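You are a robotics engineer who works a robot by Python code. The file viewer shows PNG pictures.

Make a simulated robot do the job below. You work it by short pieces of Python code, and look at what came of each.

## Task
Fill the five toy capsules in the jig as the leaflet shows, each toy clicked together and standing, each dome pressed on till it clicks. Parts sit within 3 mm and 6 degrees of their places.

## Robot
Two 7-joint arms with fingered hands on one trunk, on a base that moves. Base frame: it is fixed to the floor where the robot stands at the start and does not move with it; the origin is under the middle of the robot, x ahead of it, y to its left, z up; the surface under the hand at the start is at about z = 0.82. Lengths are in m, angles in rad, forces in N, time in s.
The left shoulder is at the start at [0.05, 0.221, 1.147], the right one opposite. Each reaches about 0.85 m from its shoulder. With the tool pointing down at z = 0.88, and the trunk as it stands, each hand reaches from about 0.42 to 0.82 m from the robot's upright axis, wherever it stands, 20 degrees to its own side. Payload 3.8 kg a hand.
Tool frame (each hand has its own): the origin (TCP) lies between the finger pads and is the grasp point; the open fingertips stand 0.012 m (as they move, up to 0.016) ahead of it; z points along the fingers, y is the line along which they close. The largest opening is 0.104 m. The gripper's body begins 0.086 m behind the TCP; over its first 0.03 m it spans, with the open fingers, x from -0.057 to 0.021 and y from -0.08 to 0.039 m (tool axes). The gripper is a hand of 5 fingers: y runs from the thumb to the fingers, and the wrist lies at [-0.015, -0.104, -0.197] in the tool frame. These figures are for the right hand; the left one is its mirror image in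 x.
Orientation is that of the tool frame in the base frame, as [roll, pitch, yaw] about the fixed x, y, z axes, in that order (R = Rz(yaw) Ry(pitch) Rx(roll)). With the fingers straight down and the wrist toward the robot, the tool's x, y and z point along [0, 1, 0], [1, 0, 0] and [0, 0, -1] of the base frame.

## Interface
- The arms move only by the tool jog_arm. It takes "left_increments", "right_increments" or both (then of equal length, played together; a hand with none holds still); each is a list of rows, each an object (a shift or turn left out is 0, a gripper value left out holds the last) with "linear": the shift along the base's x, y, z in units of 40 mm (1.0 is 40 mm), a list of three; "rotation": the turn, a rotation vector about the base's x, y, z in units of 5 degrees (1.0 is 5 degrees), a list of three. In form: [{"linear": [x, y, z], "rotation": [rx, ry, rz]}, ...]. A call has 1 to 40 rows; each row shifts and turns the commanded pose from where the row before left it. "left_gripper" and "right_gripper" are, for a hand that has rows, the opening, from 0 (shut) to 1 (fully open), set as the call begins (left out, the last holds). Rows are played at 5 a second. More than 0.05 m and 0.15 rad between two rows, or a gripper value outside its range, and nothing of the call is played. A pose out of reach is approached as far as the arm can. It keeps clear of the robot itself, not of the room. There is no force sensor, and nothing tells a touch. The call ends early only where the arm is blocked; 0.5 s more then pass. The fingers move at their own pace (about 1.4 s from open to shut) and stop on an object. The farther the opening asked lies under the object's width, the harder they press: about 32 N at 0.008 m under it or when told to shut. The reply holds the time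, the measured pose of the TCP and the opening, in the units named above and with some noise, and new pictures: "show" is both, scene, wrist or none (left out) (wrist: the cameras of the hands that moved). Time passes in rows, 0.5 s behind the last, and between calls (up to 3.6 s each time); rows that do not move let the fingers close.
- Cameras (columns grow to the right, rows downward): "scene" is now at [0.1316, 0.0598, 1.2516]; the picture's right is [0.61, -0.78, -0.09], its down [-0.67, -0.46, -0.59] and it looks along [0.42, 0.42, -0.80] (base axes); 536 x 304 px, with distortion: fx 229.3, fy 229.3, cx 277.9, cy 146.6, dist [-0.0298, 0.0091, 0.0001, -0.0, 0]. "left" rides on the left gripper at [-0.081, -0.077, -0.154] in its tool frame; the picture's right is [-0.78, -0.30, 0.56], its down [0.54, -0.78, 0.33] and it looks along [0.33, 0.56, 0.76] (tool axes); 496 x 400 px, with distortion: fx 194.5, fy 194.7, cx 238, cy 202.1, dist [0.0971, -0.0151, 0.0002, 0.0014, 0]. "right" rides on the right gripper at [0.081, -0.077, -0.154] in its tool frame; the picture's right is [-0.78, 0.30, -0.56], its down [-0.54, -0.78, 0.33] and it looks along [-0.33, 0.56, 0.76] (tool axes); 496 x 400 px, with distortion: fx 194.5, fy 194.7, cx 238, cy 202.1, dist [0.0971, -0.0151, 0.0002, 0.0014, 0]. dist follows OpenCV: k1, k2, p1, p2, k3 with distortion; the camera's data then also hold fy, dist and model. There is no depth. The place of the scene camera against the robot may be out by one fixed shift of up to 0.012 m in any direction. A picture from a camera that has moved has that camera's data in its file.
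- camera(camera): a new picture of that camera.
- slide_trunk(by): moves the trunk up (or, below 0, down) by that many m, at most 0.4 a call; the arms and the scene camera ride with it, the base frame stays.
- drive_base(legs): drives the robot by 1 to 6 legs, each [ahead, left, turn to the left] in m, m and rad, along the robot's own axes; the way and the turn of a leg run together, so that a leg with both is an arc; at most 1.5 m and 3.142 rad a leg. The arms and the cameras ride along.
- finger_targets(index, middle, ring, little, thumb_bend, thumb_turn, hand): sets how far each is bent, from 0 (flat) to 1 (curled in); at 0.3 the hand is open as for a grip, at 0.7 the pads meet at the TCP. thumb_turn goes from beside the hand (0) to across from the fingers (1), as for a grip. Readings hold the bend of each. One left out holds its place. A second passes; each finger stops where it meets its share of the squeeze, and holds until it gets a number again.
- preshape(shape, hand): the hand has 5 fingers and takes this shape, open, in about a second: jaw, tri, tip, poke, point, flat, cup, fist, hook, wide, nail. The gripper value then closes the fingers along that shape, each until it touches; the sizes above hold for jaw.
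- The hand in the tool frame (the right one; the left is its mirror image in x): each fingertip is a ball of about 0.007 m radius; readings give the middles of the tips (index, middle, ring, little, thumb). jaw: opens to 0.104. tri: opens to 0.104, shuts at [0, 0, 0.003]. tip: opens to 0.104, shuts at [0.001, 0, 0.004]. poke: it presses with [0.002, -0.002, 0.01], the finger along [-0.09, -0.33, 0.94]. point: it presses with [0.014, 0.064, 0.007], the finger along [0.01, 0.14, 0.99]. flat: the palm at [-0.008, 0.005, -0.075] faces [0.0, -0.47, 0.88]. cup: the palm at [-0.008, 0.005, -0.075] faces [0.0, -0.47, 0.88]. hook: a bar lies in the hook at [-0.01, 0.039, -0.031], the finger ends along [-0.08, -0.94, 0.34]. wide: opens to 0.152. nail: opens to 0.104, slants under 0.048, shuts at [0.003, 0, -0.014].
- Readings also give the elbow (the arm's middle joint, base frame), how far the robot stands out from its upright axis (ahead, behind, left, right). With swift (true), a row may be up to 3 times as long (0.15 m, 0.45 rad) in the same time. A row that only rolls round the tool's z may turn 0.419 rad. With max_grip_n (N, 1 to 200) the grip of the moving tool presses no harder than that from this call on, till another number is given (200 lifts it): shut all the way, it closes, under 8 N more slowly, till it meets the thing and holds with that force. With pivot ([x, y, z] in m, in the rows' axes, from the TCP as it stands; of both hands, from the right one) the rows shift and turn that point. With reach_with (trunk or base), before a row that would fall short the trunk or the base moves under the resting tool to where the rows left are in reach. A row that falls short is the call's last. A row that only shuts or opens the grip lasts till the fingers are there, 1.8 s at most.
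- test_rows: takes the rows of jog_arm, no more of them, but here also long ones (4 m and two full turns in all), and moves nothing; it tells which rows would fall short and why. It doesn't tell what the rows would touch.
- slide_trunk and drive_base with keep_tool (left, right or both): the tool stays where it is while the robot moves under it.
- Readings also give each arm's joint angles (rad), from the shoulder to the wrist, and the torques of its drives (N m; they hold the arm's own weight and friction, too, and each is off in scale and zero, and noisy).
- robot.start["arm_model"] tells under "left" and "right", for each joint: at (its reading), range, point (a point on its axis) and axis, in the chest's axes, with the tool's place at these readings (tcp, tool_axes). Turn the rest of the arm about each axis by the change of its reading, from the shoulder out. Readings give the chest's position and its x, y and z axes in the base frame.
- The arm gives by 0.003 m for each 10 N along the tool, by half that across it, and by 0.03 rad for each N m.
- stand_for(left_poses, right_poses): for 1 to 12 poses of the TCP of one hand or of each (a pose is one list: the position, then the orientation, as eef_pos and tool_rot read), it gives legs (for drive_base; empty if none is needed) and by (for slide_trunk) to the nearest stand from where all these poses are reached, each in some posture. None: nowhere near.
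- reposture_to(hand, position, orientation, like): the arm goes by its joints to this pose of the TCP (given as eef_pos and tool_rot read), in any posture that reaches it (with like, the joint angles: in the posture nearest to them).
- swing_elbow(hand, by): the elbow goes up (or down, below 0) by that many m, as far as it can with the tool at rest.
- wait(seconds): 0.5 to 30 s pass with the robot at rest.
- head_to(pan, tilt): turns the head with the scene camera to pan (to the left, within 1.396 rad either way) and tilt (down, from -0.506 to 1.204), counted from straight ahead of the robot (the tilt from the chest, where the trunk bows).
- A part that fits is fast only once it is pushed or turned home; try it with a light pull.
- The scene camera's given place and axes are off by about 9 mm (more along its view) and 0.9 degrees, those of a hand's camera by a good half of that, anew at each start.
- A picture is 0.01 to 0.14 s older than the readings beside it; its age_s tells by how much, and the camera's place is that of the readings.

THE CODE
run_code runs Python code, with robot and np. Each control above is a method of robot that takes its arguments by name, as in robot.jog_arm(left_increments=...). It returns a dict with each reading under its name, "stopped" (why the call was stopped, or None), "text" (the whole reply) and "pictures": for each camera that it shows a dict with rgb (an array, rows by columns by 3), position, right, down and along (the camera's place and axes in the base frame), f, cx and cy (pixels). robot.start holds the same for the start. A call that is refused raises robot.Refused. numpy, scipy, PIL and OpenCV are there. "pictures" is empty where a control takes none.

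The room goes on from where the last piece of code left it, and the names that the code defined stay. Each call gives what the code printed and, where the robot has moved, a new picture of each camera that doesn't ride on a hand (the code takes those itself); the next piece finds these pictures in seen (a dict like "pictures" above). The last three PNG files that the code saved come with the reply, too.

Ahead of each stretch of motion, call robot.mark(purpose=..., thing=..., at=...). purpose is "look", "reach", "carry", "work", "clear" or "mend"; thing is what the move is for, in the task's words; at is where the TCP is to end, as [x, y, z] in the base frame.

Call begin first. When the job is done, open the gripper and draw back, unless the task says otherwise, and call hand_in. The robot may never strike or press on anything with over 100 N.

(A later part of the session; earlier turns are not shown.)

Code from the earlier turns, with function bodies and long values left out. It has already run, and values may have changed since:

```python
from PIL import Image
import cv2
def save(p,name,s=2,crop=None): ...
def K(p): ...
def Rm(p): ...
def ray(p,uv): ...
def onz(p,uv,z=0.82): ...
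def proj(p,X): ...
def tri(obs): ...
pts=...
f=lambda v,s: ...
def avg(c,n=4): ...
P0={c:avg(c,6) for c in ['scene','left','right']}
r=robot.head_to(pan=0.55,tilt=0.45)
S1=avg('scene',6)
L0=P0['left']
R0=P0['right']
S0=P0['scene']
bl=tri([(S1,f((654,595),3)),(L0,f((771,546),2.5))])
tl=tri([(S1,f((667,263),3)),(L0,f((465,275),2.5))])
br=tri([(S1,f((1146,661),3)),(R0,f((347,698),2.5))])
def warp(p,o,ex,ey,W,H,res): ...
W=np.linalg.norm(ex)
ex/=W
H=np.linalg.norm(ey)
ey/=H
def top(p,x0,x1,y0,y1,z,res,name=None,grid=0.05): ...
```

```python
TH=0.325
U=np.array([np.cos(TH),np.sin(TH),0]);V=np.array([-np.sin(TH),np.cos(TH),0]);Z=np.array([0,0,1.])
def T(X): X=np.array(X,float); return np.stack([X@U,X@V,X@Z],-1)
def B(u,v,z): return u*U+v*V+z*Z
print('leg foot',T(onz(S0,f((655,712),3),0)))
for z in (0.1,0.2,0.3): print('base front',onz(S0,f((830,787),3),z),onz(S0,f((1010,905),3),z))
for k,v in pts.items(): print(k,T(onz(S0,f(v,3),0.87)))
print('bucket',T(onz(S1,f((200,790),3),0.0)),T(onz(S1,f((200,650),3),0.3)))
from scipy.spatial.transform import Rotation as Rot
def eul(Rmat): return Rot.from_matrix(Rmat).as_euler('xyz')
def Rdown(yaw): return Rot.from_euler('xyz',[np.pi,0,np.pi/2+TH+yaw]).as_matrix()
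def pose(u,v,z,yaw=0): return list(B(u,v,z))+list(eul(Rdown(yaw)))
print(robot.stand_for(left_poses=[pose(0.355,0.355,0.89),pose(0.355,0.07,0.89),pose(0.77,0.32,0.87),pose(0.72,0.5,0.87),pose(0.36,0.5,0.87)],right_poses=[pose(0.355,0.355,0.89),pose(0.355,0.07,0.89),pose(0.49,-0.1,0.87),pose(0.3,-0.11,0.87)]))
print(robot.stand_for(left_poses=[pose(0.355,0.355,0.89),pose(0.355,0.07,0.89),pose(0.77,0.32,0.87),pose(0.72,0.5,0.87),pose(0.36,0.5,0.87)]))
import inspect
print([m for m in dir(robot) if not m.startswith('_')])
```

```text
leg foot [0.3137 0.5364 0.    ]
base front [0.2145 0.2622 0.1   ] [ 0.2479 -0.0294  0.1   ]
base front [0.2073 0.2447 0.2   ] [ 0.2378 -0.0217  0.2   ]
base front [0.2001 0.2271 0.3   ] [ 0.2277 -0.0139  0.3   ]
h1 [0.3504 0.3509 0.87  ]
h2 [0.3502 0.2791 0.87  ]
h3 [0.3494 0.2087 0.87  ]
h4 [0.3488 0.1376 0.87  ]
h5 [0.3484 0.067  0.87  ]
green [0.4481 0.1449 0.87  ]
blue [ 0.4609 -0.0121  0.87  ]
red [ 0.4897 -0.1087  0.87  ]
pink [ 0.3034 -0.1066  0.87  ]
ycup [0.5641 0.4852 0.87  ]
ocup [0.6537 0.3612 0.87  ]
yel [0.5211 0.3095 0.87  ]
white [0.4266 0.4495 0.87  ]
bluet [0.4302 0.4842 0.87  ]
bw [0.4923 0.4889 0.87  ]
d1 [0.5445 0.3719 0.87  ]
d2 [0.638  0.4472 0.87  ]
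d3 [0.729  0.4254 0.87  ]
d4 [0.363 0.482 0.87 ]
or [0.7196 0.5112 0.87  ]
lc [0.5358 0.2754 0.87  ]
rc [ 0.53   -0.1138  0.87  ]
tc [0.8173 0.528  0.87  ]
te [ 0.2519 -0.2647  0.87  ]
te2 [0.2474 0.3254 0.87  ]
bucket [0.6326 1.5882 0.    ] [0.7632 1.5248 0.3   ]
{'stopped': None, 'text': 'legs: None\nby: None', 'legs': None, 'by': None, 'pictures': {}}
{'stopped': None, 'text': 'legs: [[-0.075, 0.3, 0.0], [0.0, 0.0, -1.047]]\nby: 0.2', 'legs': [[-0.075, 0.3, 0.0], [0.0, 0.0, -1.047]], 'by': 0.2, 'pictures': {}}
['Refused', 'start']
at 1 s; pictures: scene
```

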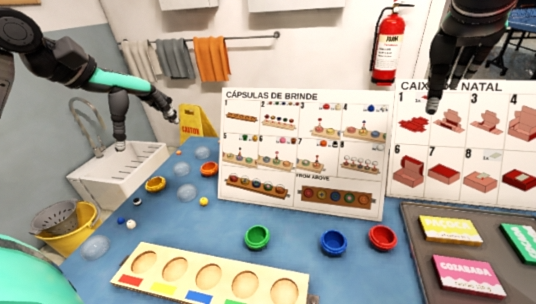

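```python
from scipy.optimize import least_squares
AM=robot.start['arm_model']
def rotv(v): return Rot.from_rotvec(v).as_matrix()
def rod(a,t):
    Kx=np.array([[0,-a[2],a[1]],[a[2],0,-a[0]],[-a[1],a[0],0]]);return np.eye(3)+np.sin(t)*Kx+(1-np.cos(t))*Kx@Kx
AMn={h:{k:np.array(v,float) for k,v in AM[h].items()} for h in AM}
for h in AMn: AMn[h]['axis']/=np.linalg.norm(AMn[h]['axis'],axis=1,keepdims=True)
def fk(h,q,full=False):
    m=AMn[h];Rr=np.eye(3);t=np.zeros(3);pts_=[];ax=[]
    for i in range(7):
        pts_.append(Rr@m['point'][i]+t);ax.append(Rr@m['axis'][i])
        Ri=rod(m['axis'][i],q[i]-m['at'][i]);ti=m['point'][i]-Ri@m['point'][i]
        t=Rr@ti+t;Rr=Rr@Ri
    p=Rr@m['tcp']+t;Rt=Rr@m['tool_axes'].T
    return (p,Rt,np.array(pts_),np.array(ax)) if full else (p,Rt)
def ik(h,p,Rt,q0,it=60):
    m=AMn[h];lo=m['range'][:,0]+0.03;hi=m['range'][:,1]-0.03;q=np.clip(np.array(q0,float),lo,hi);mid=(lo+hi)/2;hw=(hi-lo)/2
    for k in range(it):
        pp,RR,P_,A_=fk(h,q,True)
        e=np.r_[p-pp,0.3*Rot.from_matrix(Rt@RR.T).as_rotvec()]
        J=np.r_[np.cross(A_,pp-P_).T,0.3*A_.T]
        Ji=J.T@np.linalg.inv(J@J.T+1e-4*np.eye(6))
        g=-((q-mid)/hw)**5*(0.3 if k<it-15 else 0)
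        dq=Ji@e+(np.eye(7)-Ji@J)@g
        dq*=min(1,0.3/np.abs(dq).max().clip(1e-9))
        q=np.clip(q+dq,lo,hi)
    pp,RR=fk(h,q);e=np.r_[p-pp,0.3*Rot.from_matrix(Rt@RR.T).as_rotvec()]
    return q,np.linalg.norm(e),np.min(np.minimum(q-lo,hi-q))
Cp=np.array(robot.start['chest position']);CR=np.array(robot.start['chest axes']).T
def reach(h,x,y,z,yaw,dz=0,q0=None):
    Rt=Rot.from_euler('xyz',[np.pi,0,np.pi/2+yaw]).as_matrix()
    return ik(h,CR.T@(np.array([x,y,z-dz])-Cp),CR.T@Rt,AMn[h]['at'] if q0 is None else q0)
for dz in (0,0.1):
  for yaw in (0,-0.6):
    print('dz',dz,'yaw',yaw)
    for x in np.arange(0.9,0.29,-0.05):
        print('%.2f'%x,' '.join(('%5.2f'%r[2] if r[1]<1e-3 else '  -  ') for r in [reach('left',x,y,0.87,yaw,dz) for y in np.arange(0.5,-0.31,-0.1)]))
```

```text
dz 0 yaw 0
0.90   -     -     -     -     -     -     -     -     -  
0.85   -     -     -     -     -     -     -     -     -  
0.80   -     -     -     -     -     -     -     -     -  
0.75   -     -     -     -     -     -     -     -     -  
0.70   -     -     -     -     -     -     -     -     -  
0.65   -    0.11  0.12   -     -     -     -     -     -  
0.60  0.92  0.88  0.80  0.08   -     -     -     -     -  
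0.55  0.99  0.76  0.61  0.56   -     -     -     -     -  
0.50  0.82  0.56  0.41  0.36  0.42   -     -     -     -  
0.45  0.65  0.39  0.23  0.17  0.24  0.37   -     -     -  
0.40  0.51  0.24  0.06  0.00  0.07  0.26  0.31   -     -  
0.35  0.39  0.10   -     -     -    0.13  0.27  0.17   -  
0.30  0.30   -     -     -     -    0.02   -    0.11   -  
dz 0 yaw -0.6
0.90   -     -     -     -     -     -     -     -     -  
0.85   -     -     -     -     -     -     -     -     -  
0.80   -     -     -     -     -     -     -     -     -  
0.75   -     -     -     -     -     -     -     -     -  
0.70   -     -     -     -     -     -     -     -     -  
0.65   -    0.77   -     -     -     -     -     -     -  
0.60  0.69  0.80  0.84  0.85   -     -     -     -     -  
0.55  0.73  0.85  0.79  0.69  0.68   -     -     -     -  
0.50  0.77  0.79  0.58  0.48  0.48  0.58   -     -     -  
0.45  0.74  0.61  0.40  0.29  0.29  0.40  0.61   -     -  
0.40  0.64  0.46  0.23  0.11  0.11  0.23  0.45  0.40   -  
0.35  0.55  0.32  0.08   -     -    0.07  0.31  0.39  0.05
0.30  0.47  0.21   -     -     -     -    0.20  0.35  0.02
dz 0.1 yaw 0
0.90   -     -     -     -     -     -     -     -     -  
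0.85   -     -     -     -     -     -     -     -     -  
0.80   -     -     -     -     -     -     -     -     -  
0.75   -     -     -    0.19   -     -     -     -     -  
0.70   -    0.58  0.85  0.75  0.59  0.31   -     -     -  
0.65  0.61  1.01  1.00  0.90  0.72  0.50   -     -     -  
0.60  1.00  1.05  0.96  0.86  0.77  0.61  0.33   -     -  
0.55  1.08  0.89  0.74  0.69  0.69  0.63  0.41  0.04   -  
0.50  0.95  0.70  0.55  0.50  0.56  0.53  0.47  0.13   -  
0.45  0.79  0.53  0.38  0.33  0.39  0.44  0.41  0.18   -  
0.40  0.65  0.39  0.22  0.17  0.23  0.39  0.32  0.20   -  
0.35  0.53  0.26  0.09  0.03  0.10  0.29  0.33  0.17   -  
0.30  0.44  0.16   -     -     -    0.19  0.29  0.11   -  
dz 0.1 yaw -0.6
0.90   -     -     -     -     -     -     -     -     -  
0.85   -     -     -     -     -     -     -     -     -  
0.80   -     -     -     -     -     -     -     -     -  
0.75   -     -     -     -     -     -     -     -     -  
0.70   -     -    0.35  0.64  0.58  0.32   -     -     -  
0.65   -    0.58  0.93  0.90  0.76  0.57  0.27   -     -  
0.60  0.43  0.91  0.98  1.00  0.89  0.69  0.44  0.04   -  
0.55  0.81  0.94  0.93  0.82  0.82  0.78  0.54  0.22   -  
0.50  0.83  0.93  0.72  0.61  0.61  0.72  0.60  0.31   -  
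0.45  0.83  0.75  0.54  0.43  0.43  0.54  0.65  0.36   -  
0.40  0.77  0.59  0.38  0.27  0.26  0.38  0.59  0.38  0.03
0.35  0.68  0.46  0.24  0.12  0.12  0.24  0.46  0.38  0.05
0.30  0.61  0.36  0.12   -     -    0.12  0.35  0.36  0.05
at 1 s; pictures: none, as the robot has not moved
```

```python
import time
def ik(h,p,Rt,q0,w=0.003):
    m=AMn[h];lo=m['range'][:,0]+0.02;hi=m['range'][:,1]-0.02;mid=(lo+hi)/2;hw=(hi-lo)/2
    def fun(q):
        pp,RR=fk(h,q);return np.r_[p-pp,0.3*Rot.from_matrix(Rt@RR.T).as_rotvec(),w*((q-mid)/hw)**3]
    def jac(q):
        pp,RR,P_,A_=fk(h,q,True);return np.r_[-np.cross(A_,pp-P_).T,-0.3*A_.T,np.diag(3*w*((q-mid)/hw)**2/hw)]
    s=least_squares(fun,np.clip(q0,lo+1e-3,hi-1e-3),jac,bounds=(lo,hi),max_nfev=60)
    return s.x,np.linalg.norm(s.fun[:6]),np.min(np.minimum(s.x-lo,hi-s.x))
t0=time.time()
for h,sg in (('left',1),('right',-1)):
 for dz,yaw in ((0,0),(0,-0.5),(0.1,0)):
    print(h,'dz',dz,'yaw',yaw*sg)
    for x in np.arange(0.85,0.34,-0.05):
        print('%.2f'%x,' '.join(('%5.2f'%r[2] if r[1]<1e-3 else '  -  ') for r in [reach(h,x,sg*y,0.87,sg*yaw,dz) for y in np.arange(0.4,-0.21,-0.1)]))
print(time.time()-t0)
```

```text
left dz 0 yaw 0
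0.85   -     -     -     -     -     -     -  
0.80   -     -     -     -     -     -     -  
0.75   -     -     -     -     -     -     -  
0.70  0.84  0.98   -     -     -     -     -  
0.65  1.02  0.95  0.03   -     -     -     -  
0.60  0.99  0.83  0.12   -     -     -     -  
0.55  0.77  0.62  0.57  0.00   -     -     -  
0.50  0.57  0.42  0.37  0.43   -     -     -  
0.45  0.40  0.24  0.18  0.25  0.42  0.50   -  
0.40  0.25  0.07  0.01  0.08  0.27  0.19  0.21
0.35  0.12   -     -     -    0.14  0.10  0.16
left dz 0 yaw -0.5
0.85   -     -     -     -     -     -     -  
0.80   -     -     -     -     -     -     -  
0.75   -     -     -     -     -     -     -  
0.70  0.30  0.80   -     -     -     -     -  
0.65  0.89  0.95  0.98  0.93   -     -     -  
0.60  0.93  0.99  0.89  0.90  0.82   -    0.17
0.55  0.96  0.76  0.66  0.67  0.78  0.62  0.29
0.50  0.76  0.56  0.46  0.46  0.58  0.69  0.35
0.45  0.58  0.37  0.27  0.28  0.40  0.62  0.38
0.40  0.42  0.21  0.09  0.10  0.23  0.46  0.39
0.35  0.29  0.05   -     -    0.08  0.33  0.36
left dz 0.1 yaw 0
0.85   -     -     -     -     -     -     -  
0.80   -     -     -     -     -     -     -  
0.75   -     -    0.24   -     -     -     -  
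0.70  0.59  0.86  0.83  0.64  0.34   -     -  
0.65  1.02  1.10  1.00  0.79  0.55  0.17   -  
0.60  1.13  0.97  0.91  0.81  0.66  0.35   -  
0.55  0.90  0.75  0.70  0.76  0.66  0.45  0.05
0.50  0.71  0.56  0.51  0.57  0.60  0.51  0.15
0.45  0.54  0.39  0.34  0.40  0.47  0.48  0.20
0.40  0.40  0.23  0.18  0.24  0.42  0.33  0.22
0.35  0.27  0.10  0.04  0.11  0.30  0.34  0.22
right dz 0 yaw 0
0.85   -     -     -     -     -     -     -  
0.80   -     -     -     -     -     -     -  
0.75   -    0.04  0.33  0.46   -     -     -  
0.70   -    0.34  0.60  0.76  0.47   -     -  
0.65  0.15  0.50  0.74  0.71  0.62  0.28   -  
0.60  0.27  0.61  0.64  0.62  0.66  0.40   -  
0.55  0.34  0.61  0.56  0.54  0.61  0.46  0.11
0.50  0.40  0.42  0.37  0.43  0.58  0.49  0.16
0.45  0.40  0.24  0.18  0.25  0.43  0.48  0.17
0.40  0.24  0.07  0.01  0.09  0.28  0.45  0.16
0.35  0.11   -     -     -    0.15  0.39  0.12
right dz 0 yaw 0.5
0.85   -     -     -     -     -     -     -  
0.80   -     -     -     -     -     -     -  
0.75   -     -     -     -     -     -     -  
0.70   -     -     -     -    0.07   -     -  
0.65   -     -     -    0.19  0.36  0.39   -  
0.60   -     -    0.09  0.39  0.58  0.53  0.16
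0.55   -     -    0.22  0.53  0.72  0.61  0.27
0.50   -     -    0.31  0.46  0.58  0.65  0.32
0.45   -     -    0.27  0.28  0.40  0.58  0.35
0.40  0.17  0.18  0.09  0.10  0.23  0.47  0.34
0.35  0.16  0.05   -     -    0.09  0.34  0.30
right dz 0.1 yaw 0
0.85   -     -     -     -     -     -     -  
0.80   -     -     -     -     -     -     -  
0.75   -     -    0.12   -     -     -     -  
0.70   -    0.33  0.64  0.66  0.34   -     -  
0.65  0.14  0.58  0.60  0.57  0.54  0.16   -  
0.60  0.34  0.59  0.46  0.44  0.49  0.33   -  
0.55  0.46  0.46  0.34  0.33  0.42  0.41  0.03
0.50  0.55  0.36  0.24  0.24  0.36  0.44  0.11
0.45  0.50  0.26  0.13  0.16  0.31  0.44  0.14
0.40  0.32  0.14  0.03  0.07  0.29  0.42  0.14
0.35  0.20   -     -    0.00  0.29  0.37  0.12
17.213908195495605
at 1 s; pictures: none, as the robot has not moved
```

```python
for q4 in (0.03,0.2,0.4,0.8,1.5,2.0,2.2,2.35,2.5):
    q=AMn['left']['at'].copy();q[3]=q4
    p_,R_,P_,A_=fk('left',q,True);print(q4,np.linalg.norm(P_[5]-P_[1]).round(3), R_.T@(P_[5]-p_))
print(robot.test_rows(left_increments=[{'linear':[10,-5,-5]}])['text'])
print(robot.test_rows(left_increments=[{'linear':[2,-12,-5]}])['text'])
print(robot.test_rows(left_increments=[{'linear':[0,-7,-5]}])['text'])
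for name,ps in (('jig',[pose(0.35,0.35,0.89),pose(0.35,0.07,0.89)]),('far',[pose(0.77,0.32,0.87),pose(0.72,0.5,0.87)])):
    print(name,robot.stand_for(left_poses=ps)['text'])
```

```text
0.03 0.621 [ 0.015  -0.1044 -0.1972]
0.2 0.623 [ 0.015  -0.1044 -0.1972]
0.4 0.619 [ 0.015  -0.1044 -0.1972]
0.8 0.594 [ 0.015  -0.1044 -0.1972]
1.5 0.495 [ 0.015  -0.1044 -0.1972]
2.0 0.386 [ 0.015  -0.1044 -0.1972]
2.2 0.336 [ 0.015  -0.1044 -0.1972]
2.35 0.296 [ 0.015  -0.1044 -0.1972]
2.5 0.254 [ 0.015  -0.1044 -0.1972]
every row is in reach
left fingertips at the last pose, as now bent (base frame): [[0.811, 0.274, 0.868], [0.812, 0.291, 0.867], [0.813, 0.308, 0.871], [0.81, 0.323, 0.89], [0.694, 0.28, 0.869]]
left hand would fall short: row 1 (row 1: joint 4 at its end (1 is at the shoulder); short by 0.311 m and 0.0 rad; another posture of the arm reaches the last pose; with reach_with the robot looks for a place from which the rows are in reach)
left fingertips at the last pose, as now bent (base frame): [[0.491, -0.006, 0.868], [0.492, 0.011, 0.867], [0.493, 0.028, 0.871], [0.49, 0.043, 0.89], [0.374, 0.0, 0.869]]
left hand would fall short: row 1 (row 1: joint 4 at its end (1 is at the shoulder); short by 0.191 m and 0.0 rad; the last pose is in reach with the trunk moved by 0.05 m; with reach_with the robot looks for a place from which the rows are in reach)
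left fingertips at the last pose, as now bent (base frame): [[0.411, 0.194, 0.868], [0.412, 0.211, 0.867], [0.413, 0.228, 0.871], [0.41, 0.243, 0.89], [0.294, 0.2, 0.869]]
jig legs: []
by: 0.1
far legs: [[0.075, 0.075, 0.0]]
by: 0.0
at 1 s; pictures: scene
```

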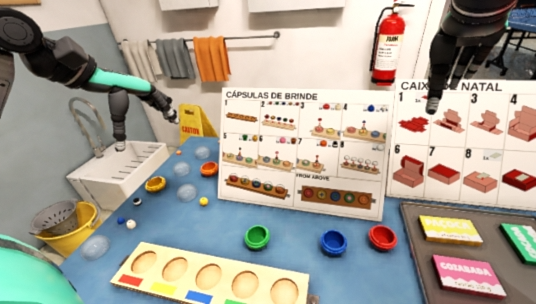

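```python
def show(r,keys=('time_s','left_eef_pos','left_tool_rot','left_grip_width','right_eef_pos','right_tool_rot','right_grip_width','robot x, y, heading','chest position','stopped')):
    for k in keys: print(k,r.get(k))
robot.mark(purpose='reach',thing='jig and capsule parts',at=[0.17,0.66,1.19])
r=robot.drive_base(legs=[[-0.18,0.18,0.0]]);show(r)
r=robot.slide_trunk(by=0.12)
r=robot.head_to(pan=0.5,tilt=0.85);print(r['text'])
S2=avg('scene',6);L2=avg('left',6);R2=avg('right',6)
save(S2,'a.png',3);save(L2,'b.png',2.5);save(R2,'c.png',2.5)
```

```text
time_s 3.7
left_eef_pos [0.1766, 0.6596, 1.0716]
left_tool_rot [-3.14, 0.0, 1.568]
left_grip_width 0.1036
right_eef_pos [0.4182, 0.2025, 1.128]
right_tool_rot [-3.14, 0.0, 1.569]
right_grip_width 0.1036
robot x, y, heading [-0.181, 0.1794, -0.005]
chest position [-0.1681, 0.1805, 1.1509]
stopped None
time_s: 7.1
left_eef_pos: [0.1745, 0.6619, 1.1915]
left_tool_rot: [-3.138, 0.002, 1.57]
left_grip_width: 0.1036
left_shape: jaw
left_bend: [0.3, 0.3, 0.3, 0.3, 0.3, 0.97]
left_fingertips: [[-0.0063, 0.0581, 0.0031], [0.0109, 0.0584, 0.0045], [0.0284, 0.0602, -0.0001], [0.0431, 0.0569, -0.0197], [0.0005, -0.0588, 0.0018]]
left_joint angles: [0.091, 0.977, 0.792, 2.04, 1.175, -1.878, 0.021]
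left_joint torques: [5.39, 12.1, 5.36, 1.04, -0.03, 0.59, -0.01]
left_elbow: [-0.1303, 0.6526, 1.1273]
right_eef_pos: [0.4165, 0.2009, 1.2473]
right_tool_rot: [-3.139, 0.005, 1.571]
right_grip_width: 0.1036
right_shape: jaw
right_bend: [0.3, 0.3, 0.3, 0.3, 0.3, 0.97]
right_fingertips: [[0.0061, 0.0576, 0.0031], [-0.0103, 0.0584, 0.0036], [-0.0278, 0.058, -0.0003], [-0.0434, 0.0574, -0.0193], [0.0003, -0.0594, 0.002]]
right_joint angles: [1.895, 0.18, -1.473, 1.148, -1.902, 1.459, -2.175]
right_joint torques: [15.79, 2.59, 5.4, -0.73, -0.74, -0.35, 0.03]
right_elbow: [0.1187, -0.0642, 1.3608]
trunk travel left (down, up): [-0.345, 0.111]
robot x, y, heading: [-0.181, 0.1793, -0.005]
stands out: [0.673, 0.366, 0.543, 0.336]
chest position: [-0.1999, 0.1808, 1.2737]
chest axes: [[0.9994, -0.0016, -0.0349], [0.0016, 1.0, -0.0001], [0.0349, 0.0001, 0.9994]]
head pan, tilt: [0.497, 0.85]
at 7 s; pictures: scene, a.png, b.png, c.png
```

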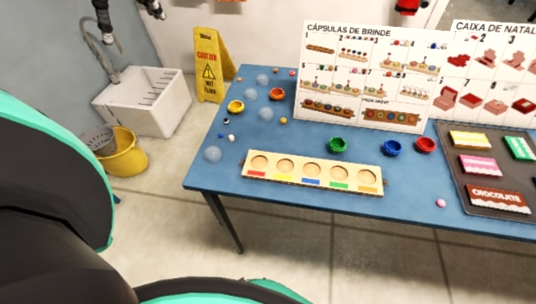

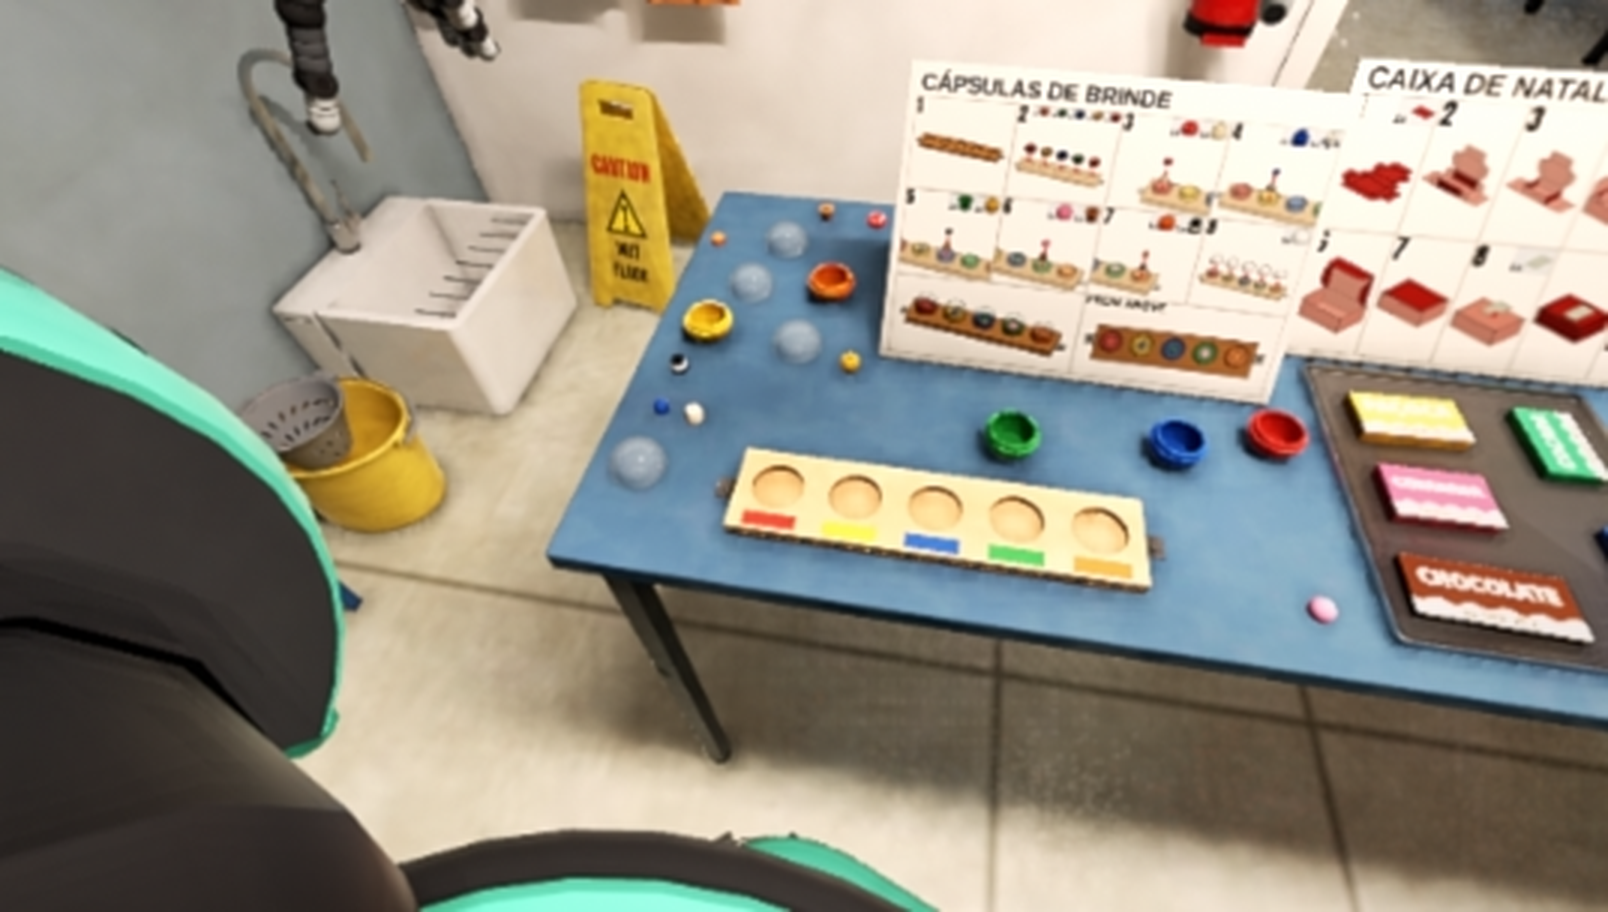

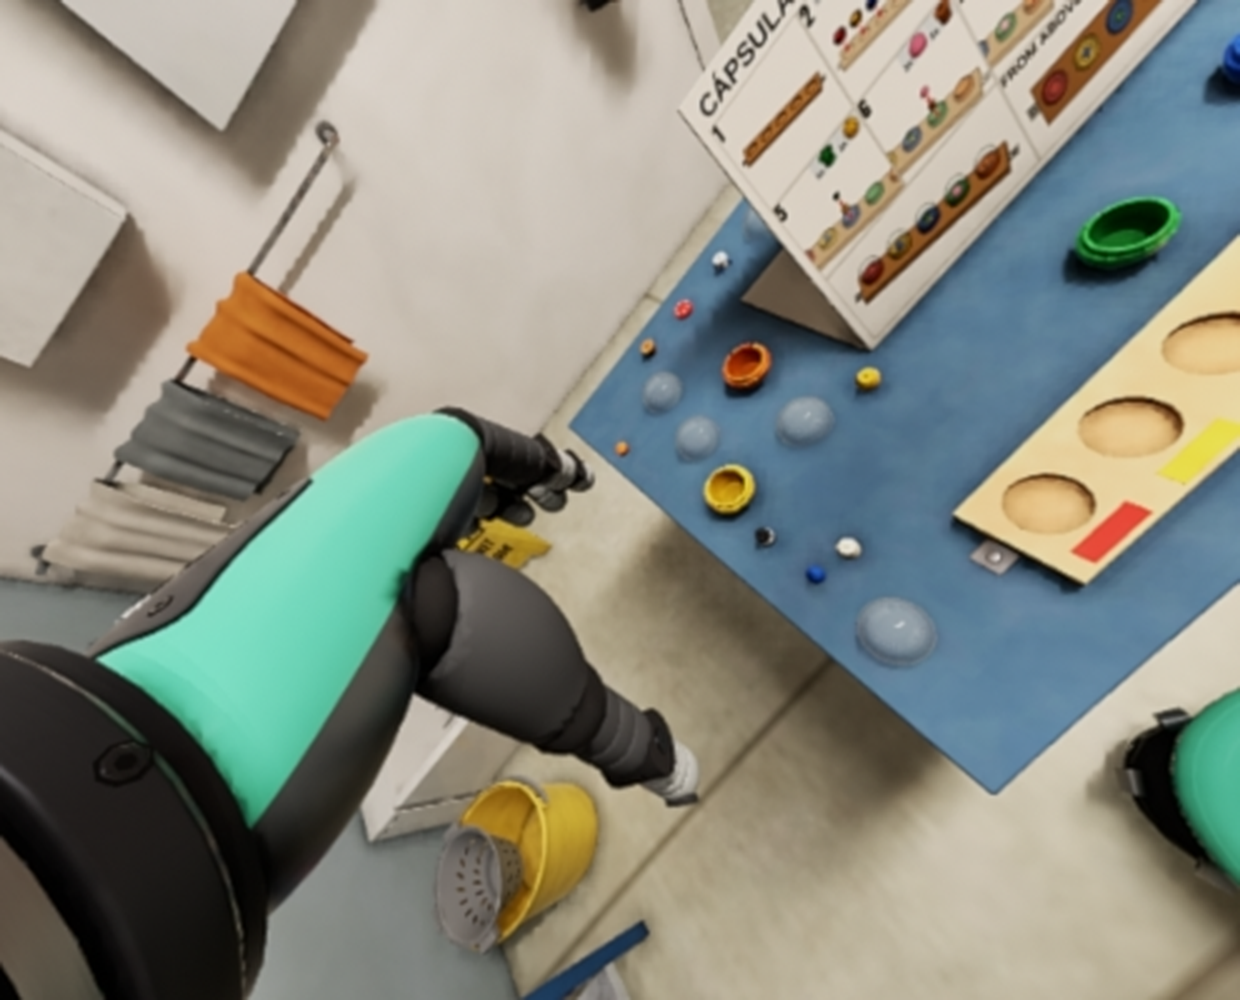

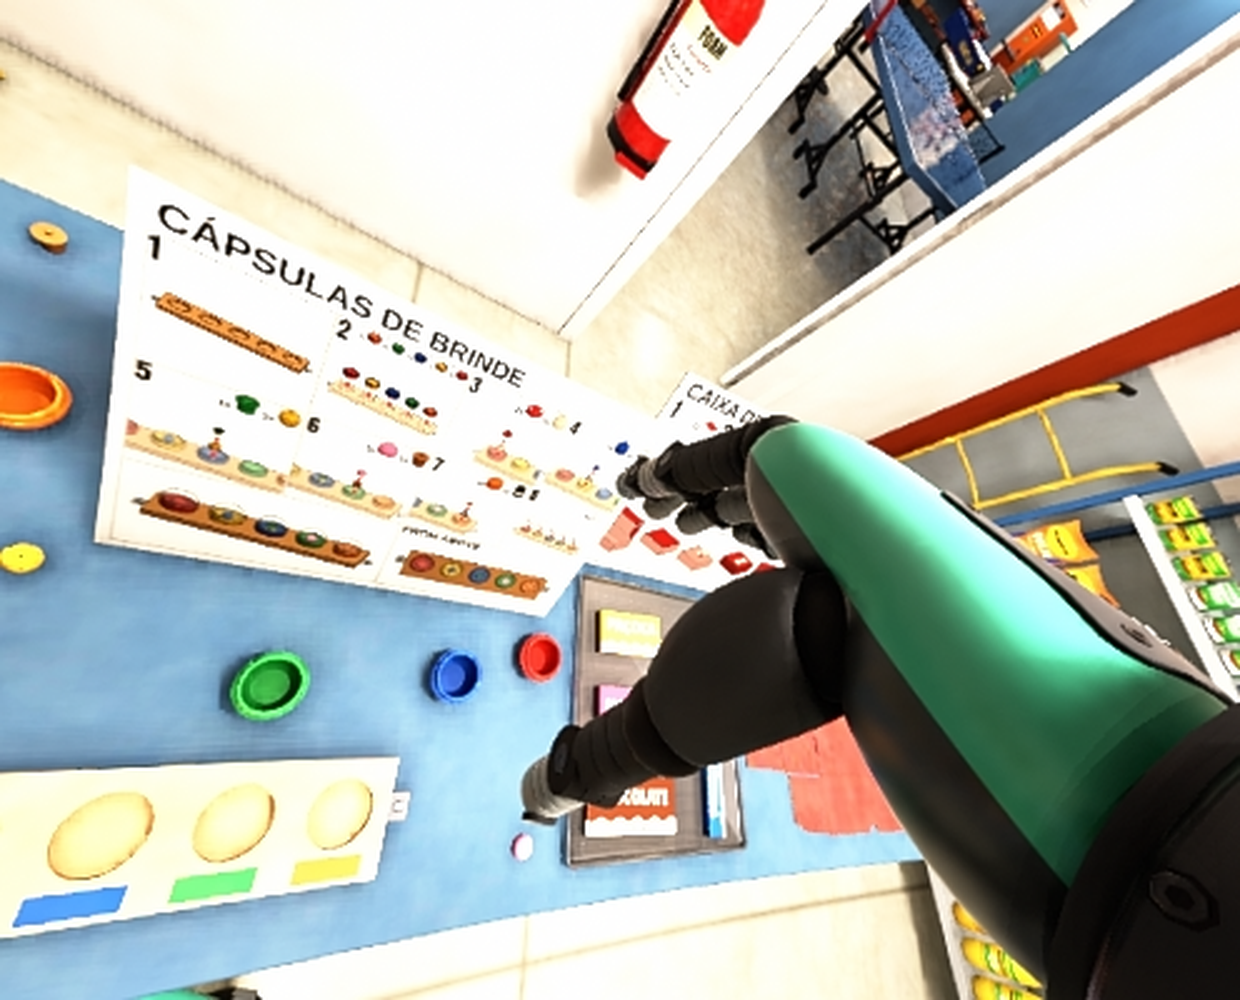

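```python
def topT(p,u0,u1,v0,v1,z,res,name=None,grid=0.05):
    im=warp(p,B(u1,v1,z),-V,-U,v1-v0,u1-u0,res).copy()
    if grid:
        for x in np.arange(np.ceil(u0/grid)*grid,u1,grid):
            v=int(round((u1-x)/res)); cv2.line(im,(0,v),(12,v),(255,0,255),1); cv2.putText(im,'%.2f'%x,(14,v+4),0,0.4,(255,0,255),1)
        for y in np.arange(np.ceil(v0/grid)*grid,v1,grid):
            u=int(round((v1-y)/res)); cv2.line(im,(u,0),(u,12),(255,0,255),1); cv2.putText(im,'%.2f'%y,(u-14,24),0,0.4,(255,0,255),1)
    if name: Image.fromarray(im).save(name)
    return im
save(L2,'a.png',9,(220,60,360,170))
topT(L2,0.2,0.9,-0.1,0.62,0.86,0.0007,'b.png')
a=topT(S2,-0.6,2.0,-0.4,2.2,0.0,0.004,None,0.2);b=topT(L2,-0.6,2.0,-0.4,2.2,0.0,0.004,None,0.2)
Image.fromarray(np.hstack([a,b])).save('c.png')
```

```text
at 7 s; pictures: a.png, b.png, c.png
```

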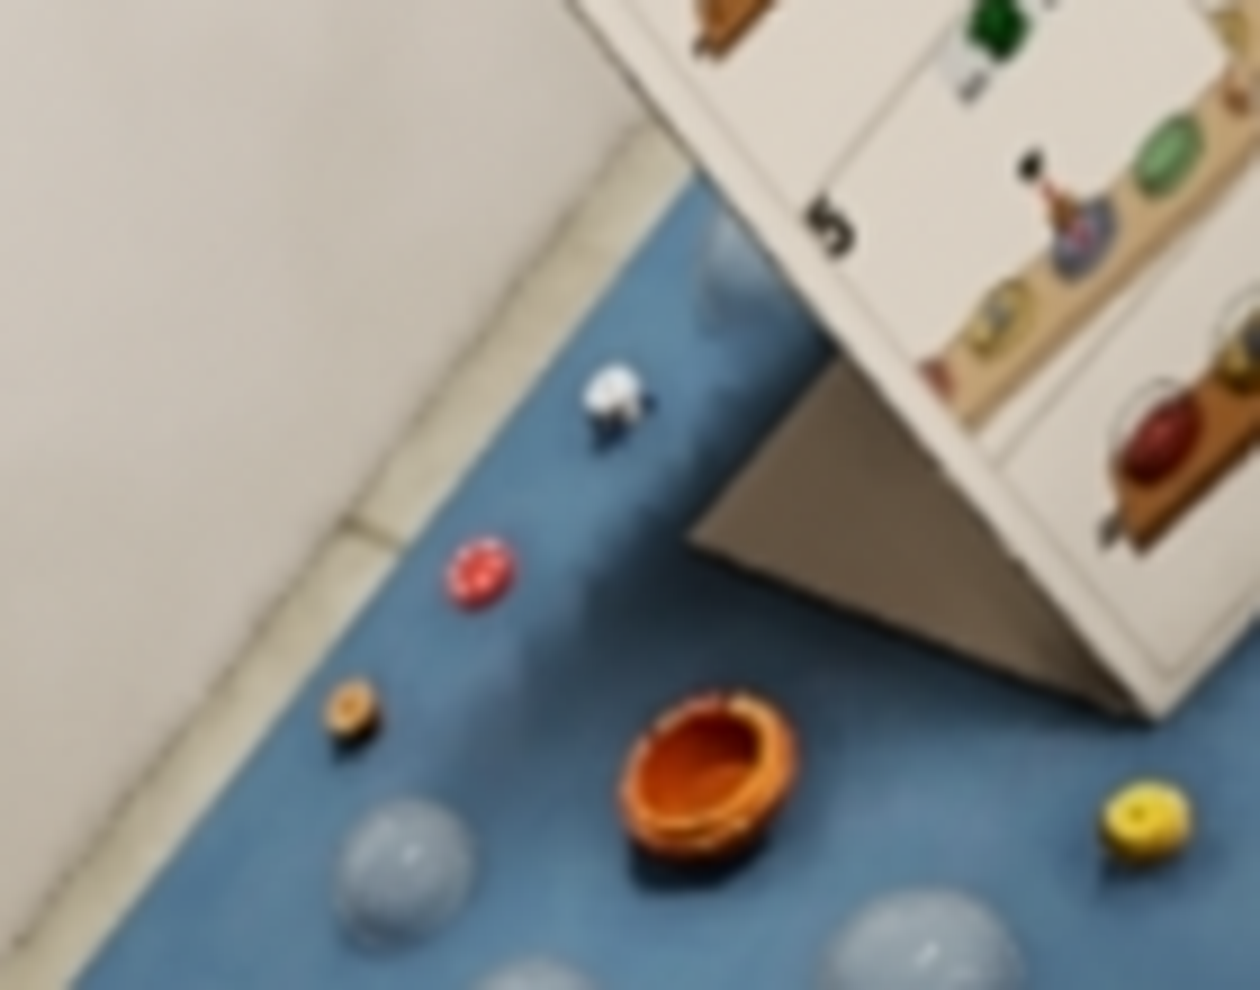

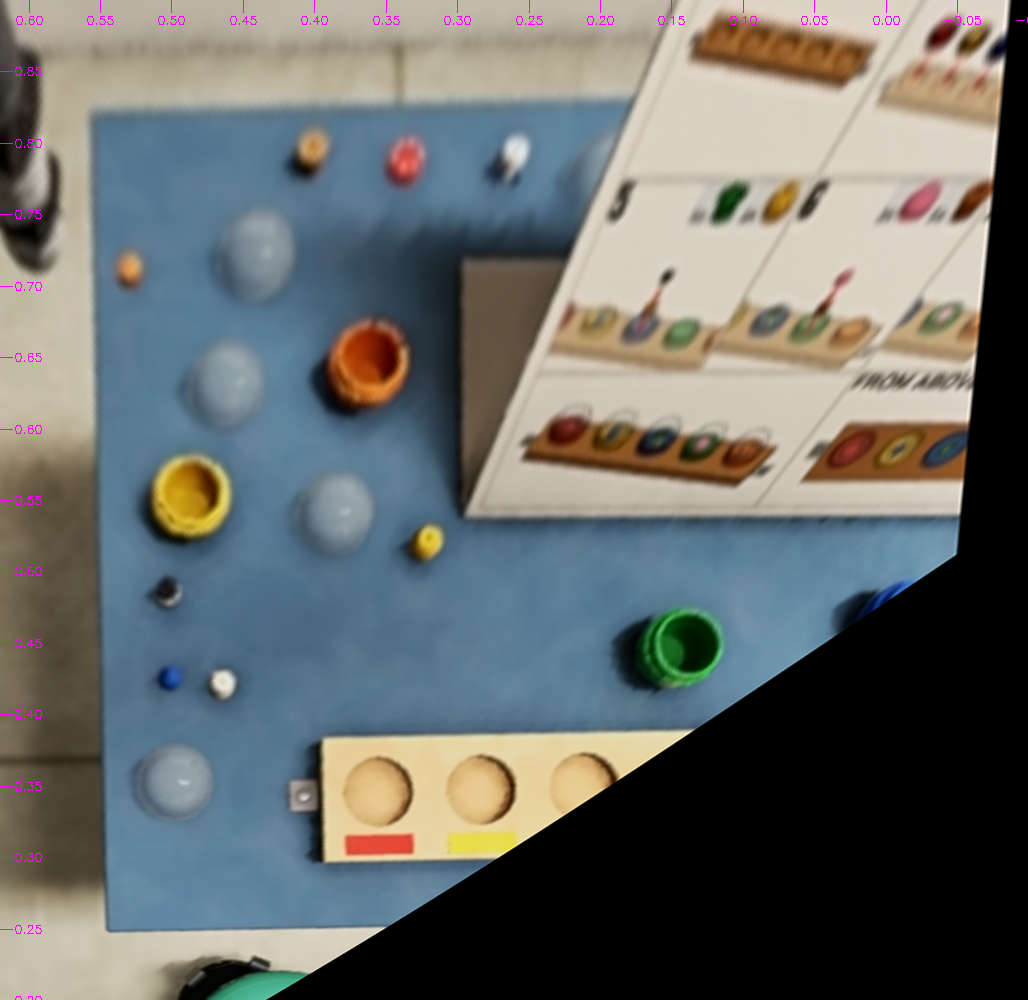

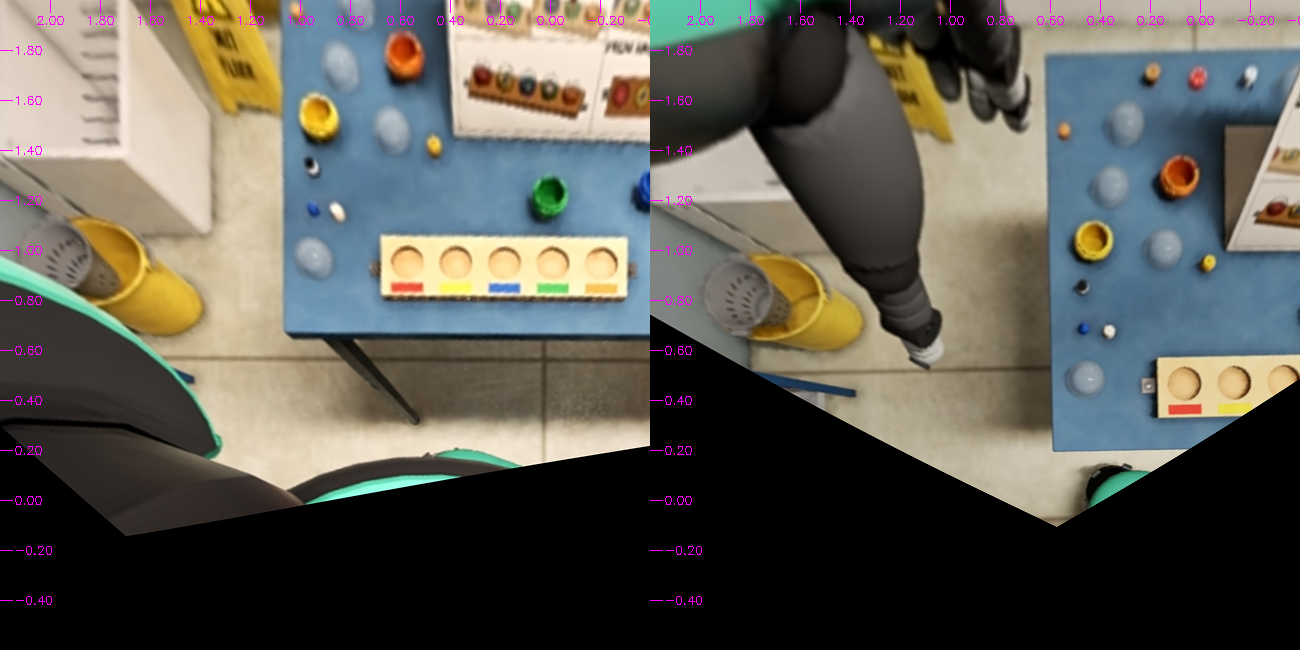

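```python
def crop(p,X,half=25,s=10):
    uv=proj(p,X);u,v=int(round(uv[0])),int(round(uv[1]))
    im=cv2.copyMakeBorder(np.clip(p['rgb'],0,255).astype(np.uint8),200,200,200,200,cv2.BORDER_CONSTANT)
    u=int(np.clip(u,-100,p['rgb'].shape[1]+100));v=int(np.clip(v,-100,p['rgb'].shape[0]+100))
    return cv2.resize(im[v+200-half:v+200+half,u+200-half:u+200+half],None,fx=s,fy=s,interpolation=cv2.INTER_CUBIC)
def level(p,X,size=0.08,n=480):
    # virtual upright camera looking at X
    o=np.array(p['position']);d=np.array(X)-o;d/=np.linalg.norm(d);r=np.cross(d,Z);r/=np.linalg.norm(r);dn=np.cross(d,r)
    return warp(p,np.array(X)-r*size/2-dn*size/2,r,dn,size+1e-9,size+1e-9,size/n)[:n,:n]
g=B(0.447,0.145,0.865);b_=B(0.46,-0.012,0.865);y_=B(0.553,0.487,0.865)
Image.fromarray(np.vstack([np.hstack([level(L0,g),level(S0,g),level(R2,g)]),np.hstack([level(R0,b_),level(L2,y_),level(S0,y_)])])).save('a.png')
h1=B(0.348,0.375,0.865)
Image.fromarray(np.hstack([level(L0,h1,0.12),level(L2,h1,0.12),level(S2,h1,0.12)])).save('b.png')
```

```text
at 7 s; pictures: a.png, b.png
```

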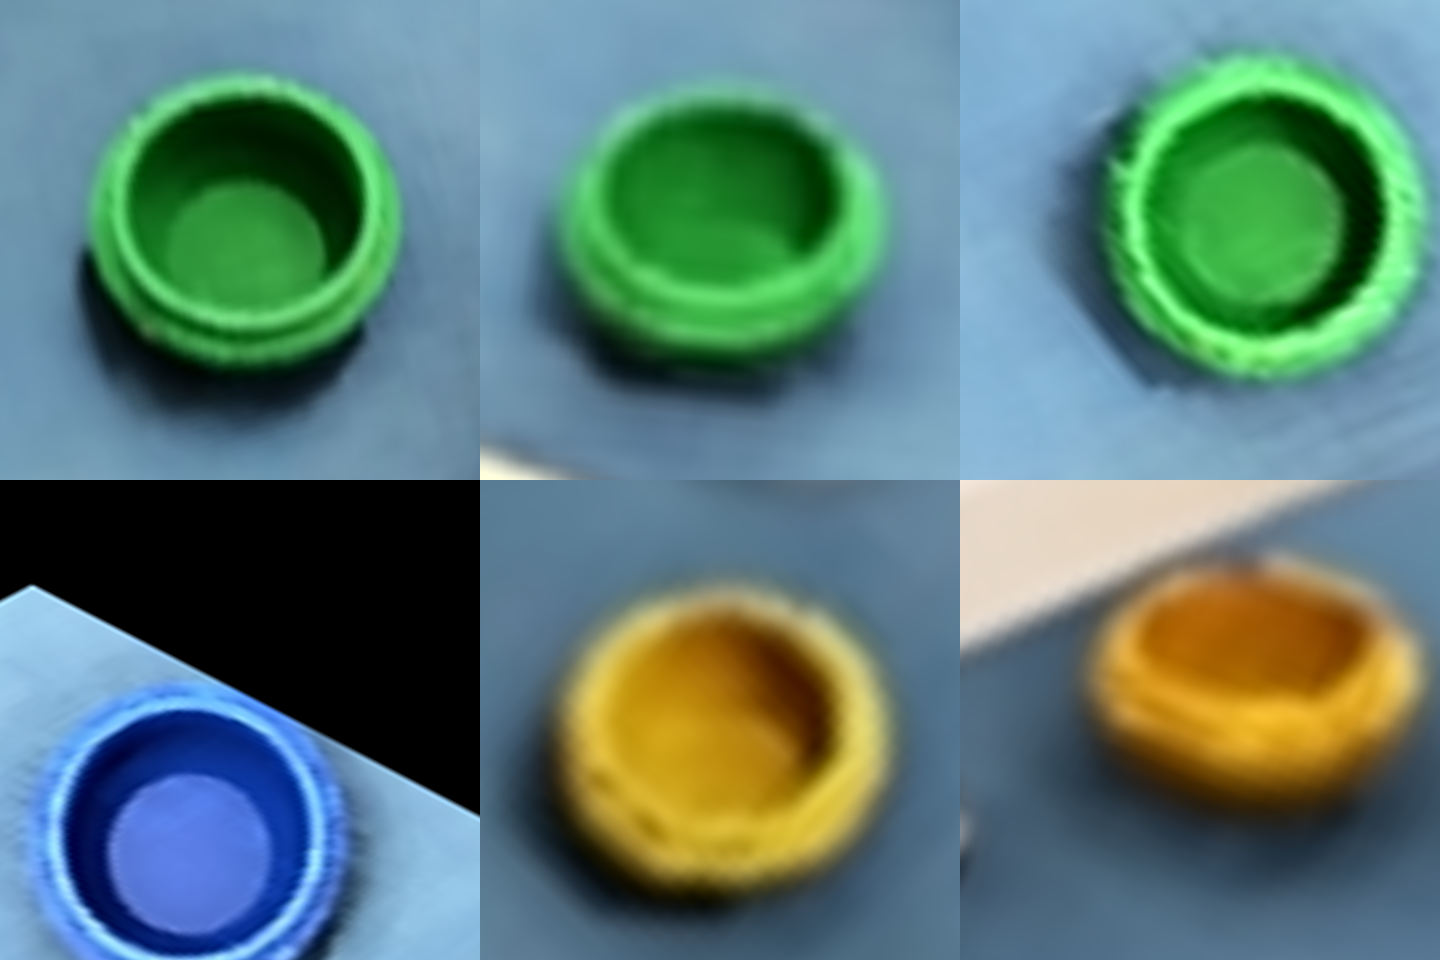

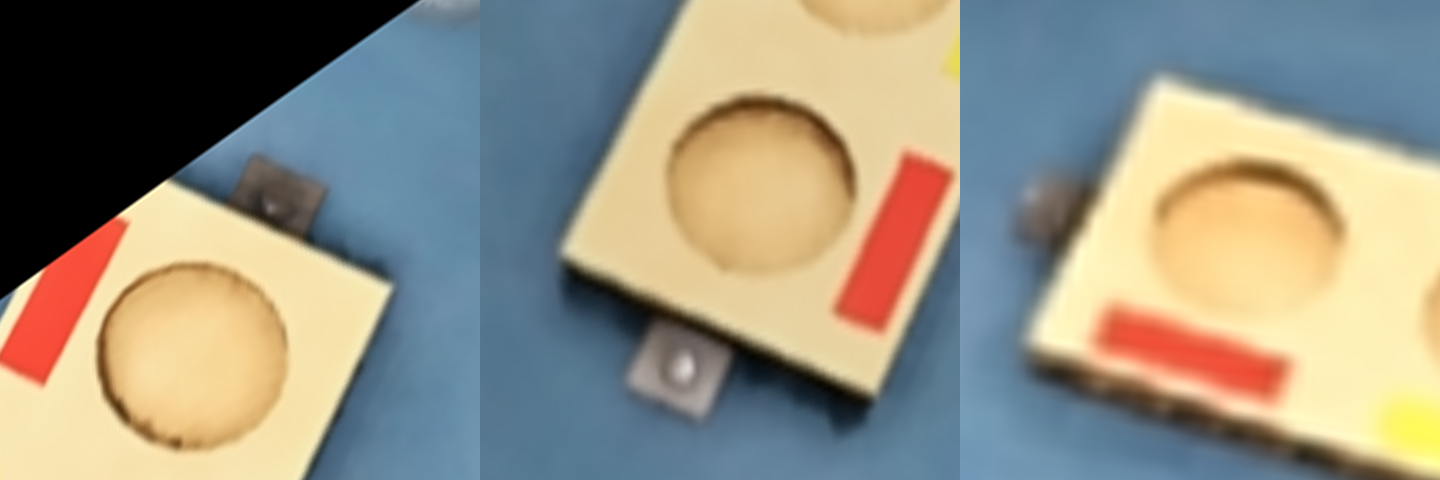

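```python
from scipy import ndimage as ndi
DEL={'left':np.zeros(6),'right':np.zeros(6),'scene':np.zeros(6)};SH=np.zeros(3)
PICS={}
def reg(name,p,cam,r=None):
    p=dict(p);p['cam']=cam;p['name']=name
    if 'p0' not in p: p['p0']=np.array(p['position'],float);p['R0']=Rot.from_matrix(Rm(p).T).as_matrix()
    if r is not None: p['r']={k:v for k,v in r.items() if k not in('pictures','text')}
    PICS[name]=p;return cor(p)
def cpose(p,D=None,sh=None):
    d=(D or DEL)[p['cam']];Rr=p['R0']@rotv(d[3:]);o=p['p0']+p['R0']@d[:3]
    if p['cam']=='scene': o=o+(SH if sh is None else sh)
    return o,Rr
def cor(p):
    o,Rr=cpose(p);p['position']=o;p['right'],p['down'],p['along']=Rr.T;return p
def pj(p,X,o,Rr):
    c=(np.array(X).reshape(-1,3)-o)@Rr;x=c[:,0]/c[:,2];y=c[:,1]/c[:,2];r2=x*x+y*y;k1,k2,p1,p2,k3=p['dist'];g=1+k1*r2+k2*r2*r2
    return np.c_[p['f']*(x*g+2*p1*x*y+p2*(r2+2*x*x))+p['cx'],p['fy']*(y*g+p1*(r2+2*y*y)+2*p2*x*y)+p['cy']]
def samp(p,X):
    X=np.array(X);o,Rr=cpose(p);uv=pj(p,X,o,Rr);im=np.asarray(p['rgb'],np.float32)
    ok=(uv[:,0]>1)&(uv[:,1]>1)&(uv[:,0]<im.shape[1]-2)&(uv[:,1]<im.shape[0]-2)&(((X.reshape(-1,3)-o)@Rr)[:,2]>0.02)
    out=np.stack([ndi.map_coordinates(im[...,c],[uv[:,1],uv[:,0]],order=3,mode='nearest') for c in range(3)],-1)
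    return out.reshape(X.shape[:-1]+(3,)),ok.reshape(X.shape[:-1])
for n,c in (('S0','scene'),('S1','scene'),('S2','scene'),('L0','left'),('L2','left'),('R0','right'),('R2','right')):
    globals()[n]=reg(n,globals()[n],c)
ims=[topT(PICS[n],0.27,0.42,-0.02,0.44,0.868,0.0007) for n in ('S0','S1','S2','L0','L2','R2')]
Image.fromarray(np.vstack([np.hstack(ims[0:2]),np.hstack(ims[2:4]),np.hstack(ims[4:6])])).save('a.png')
```

```text
at 7 s; pictures: a.png
```

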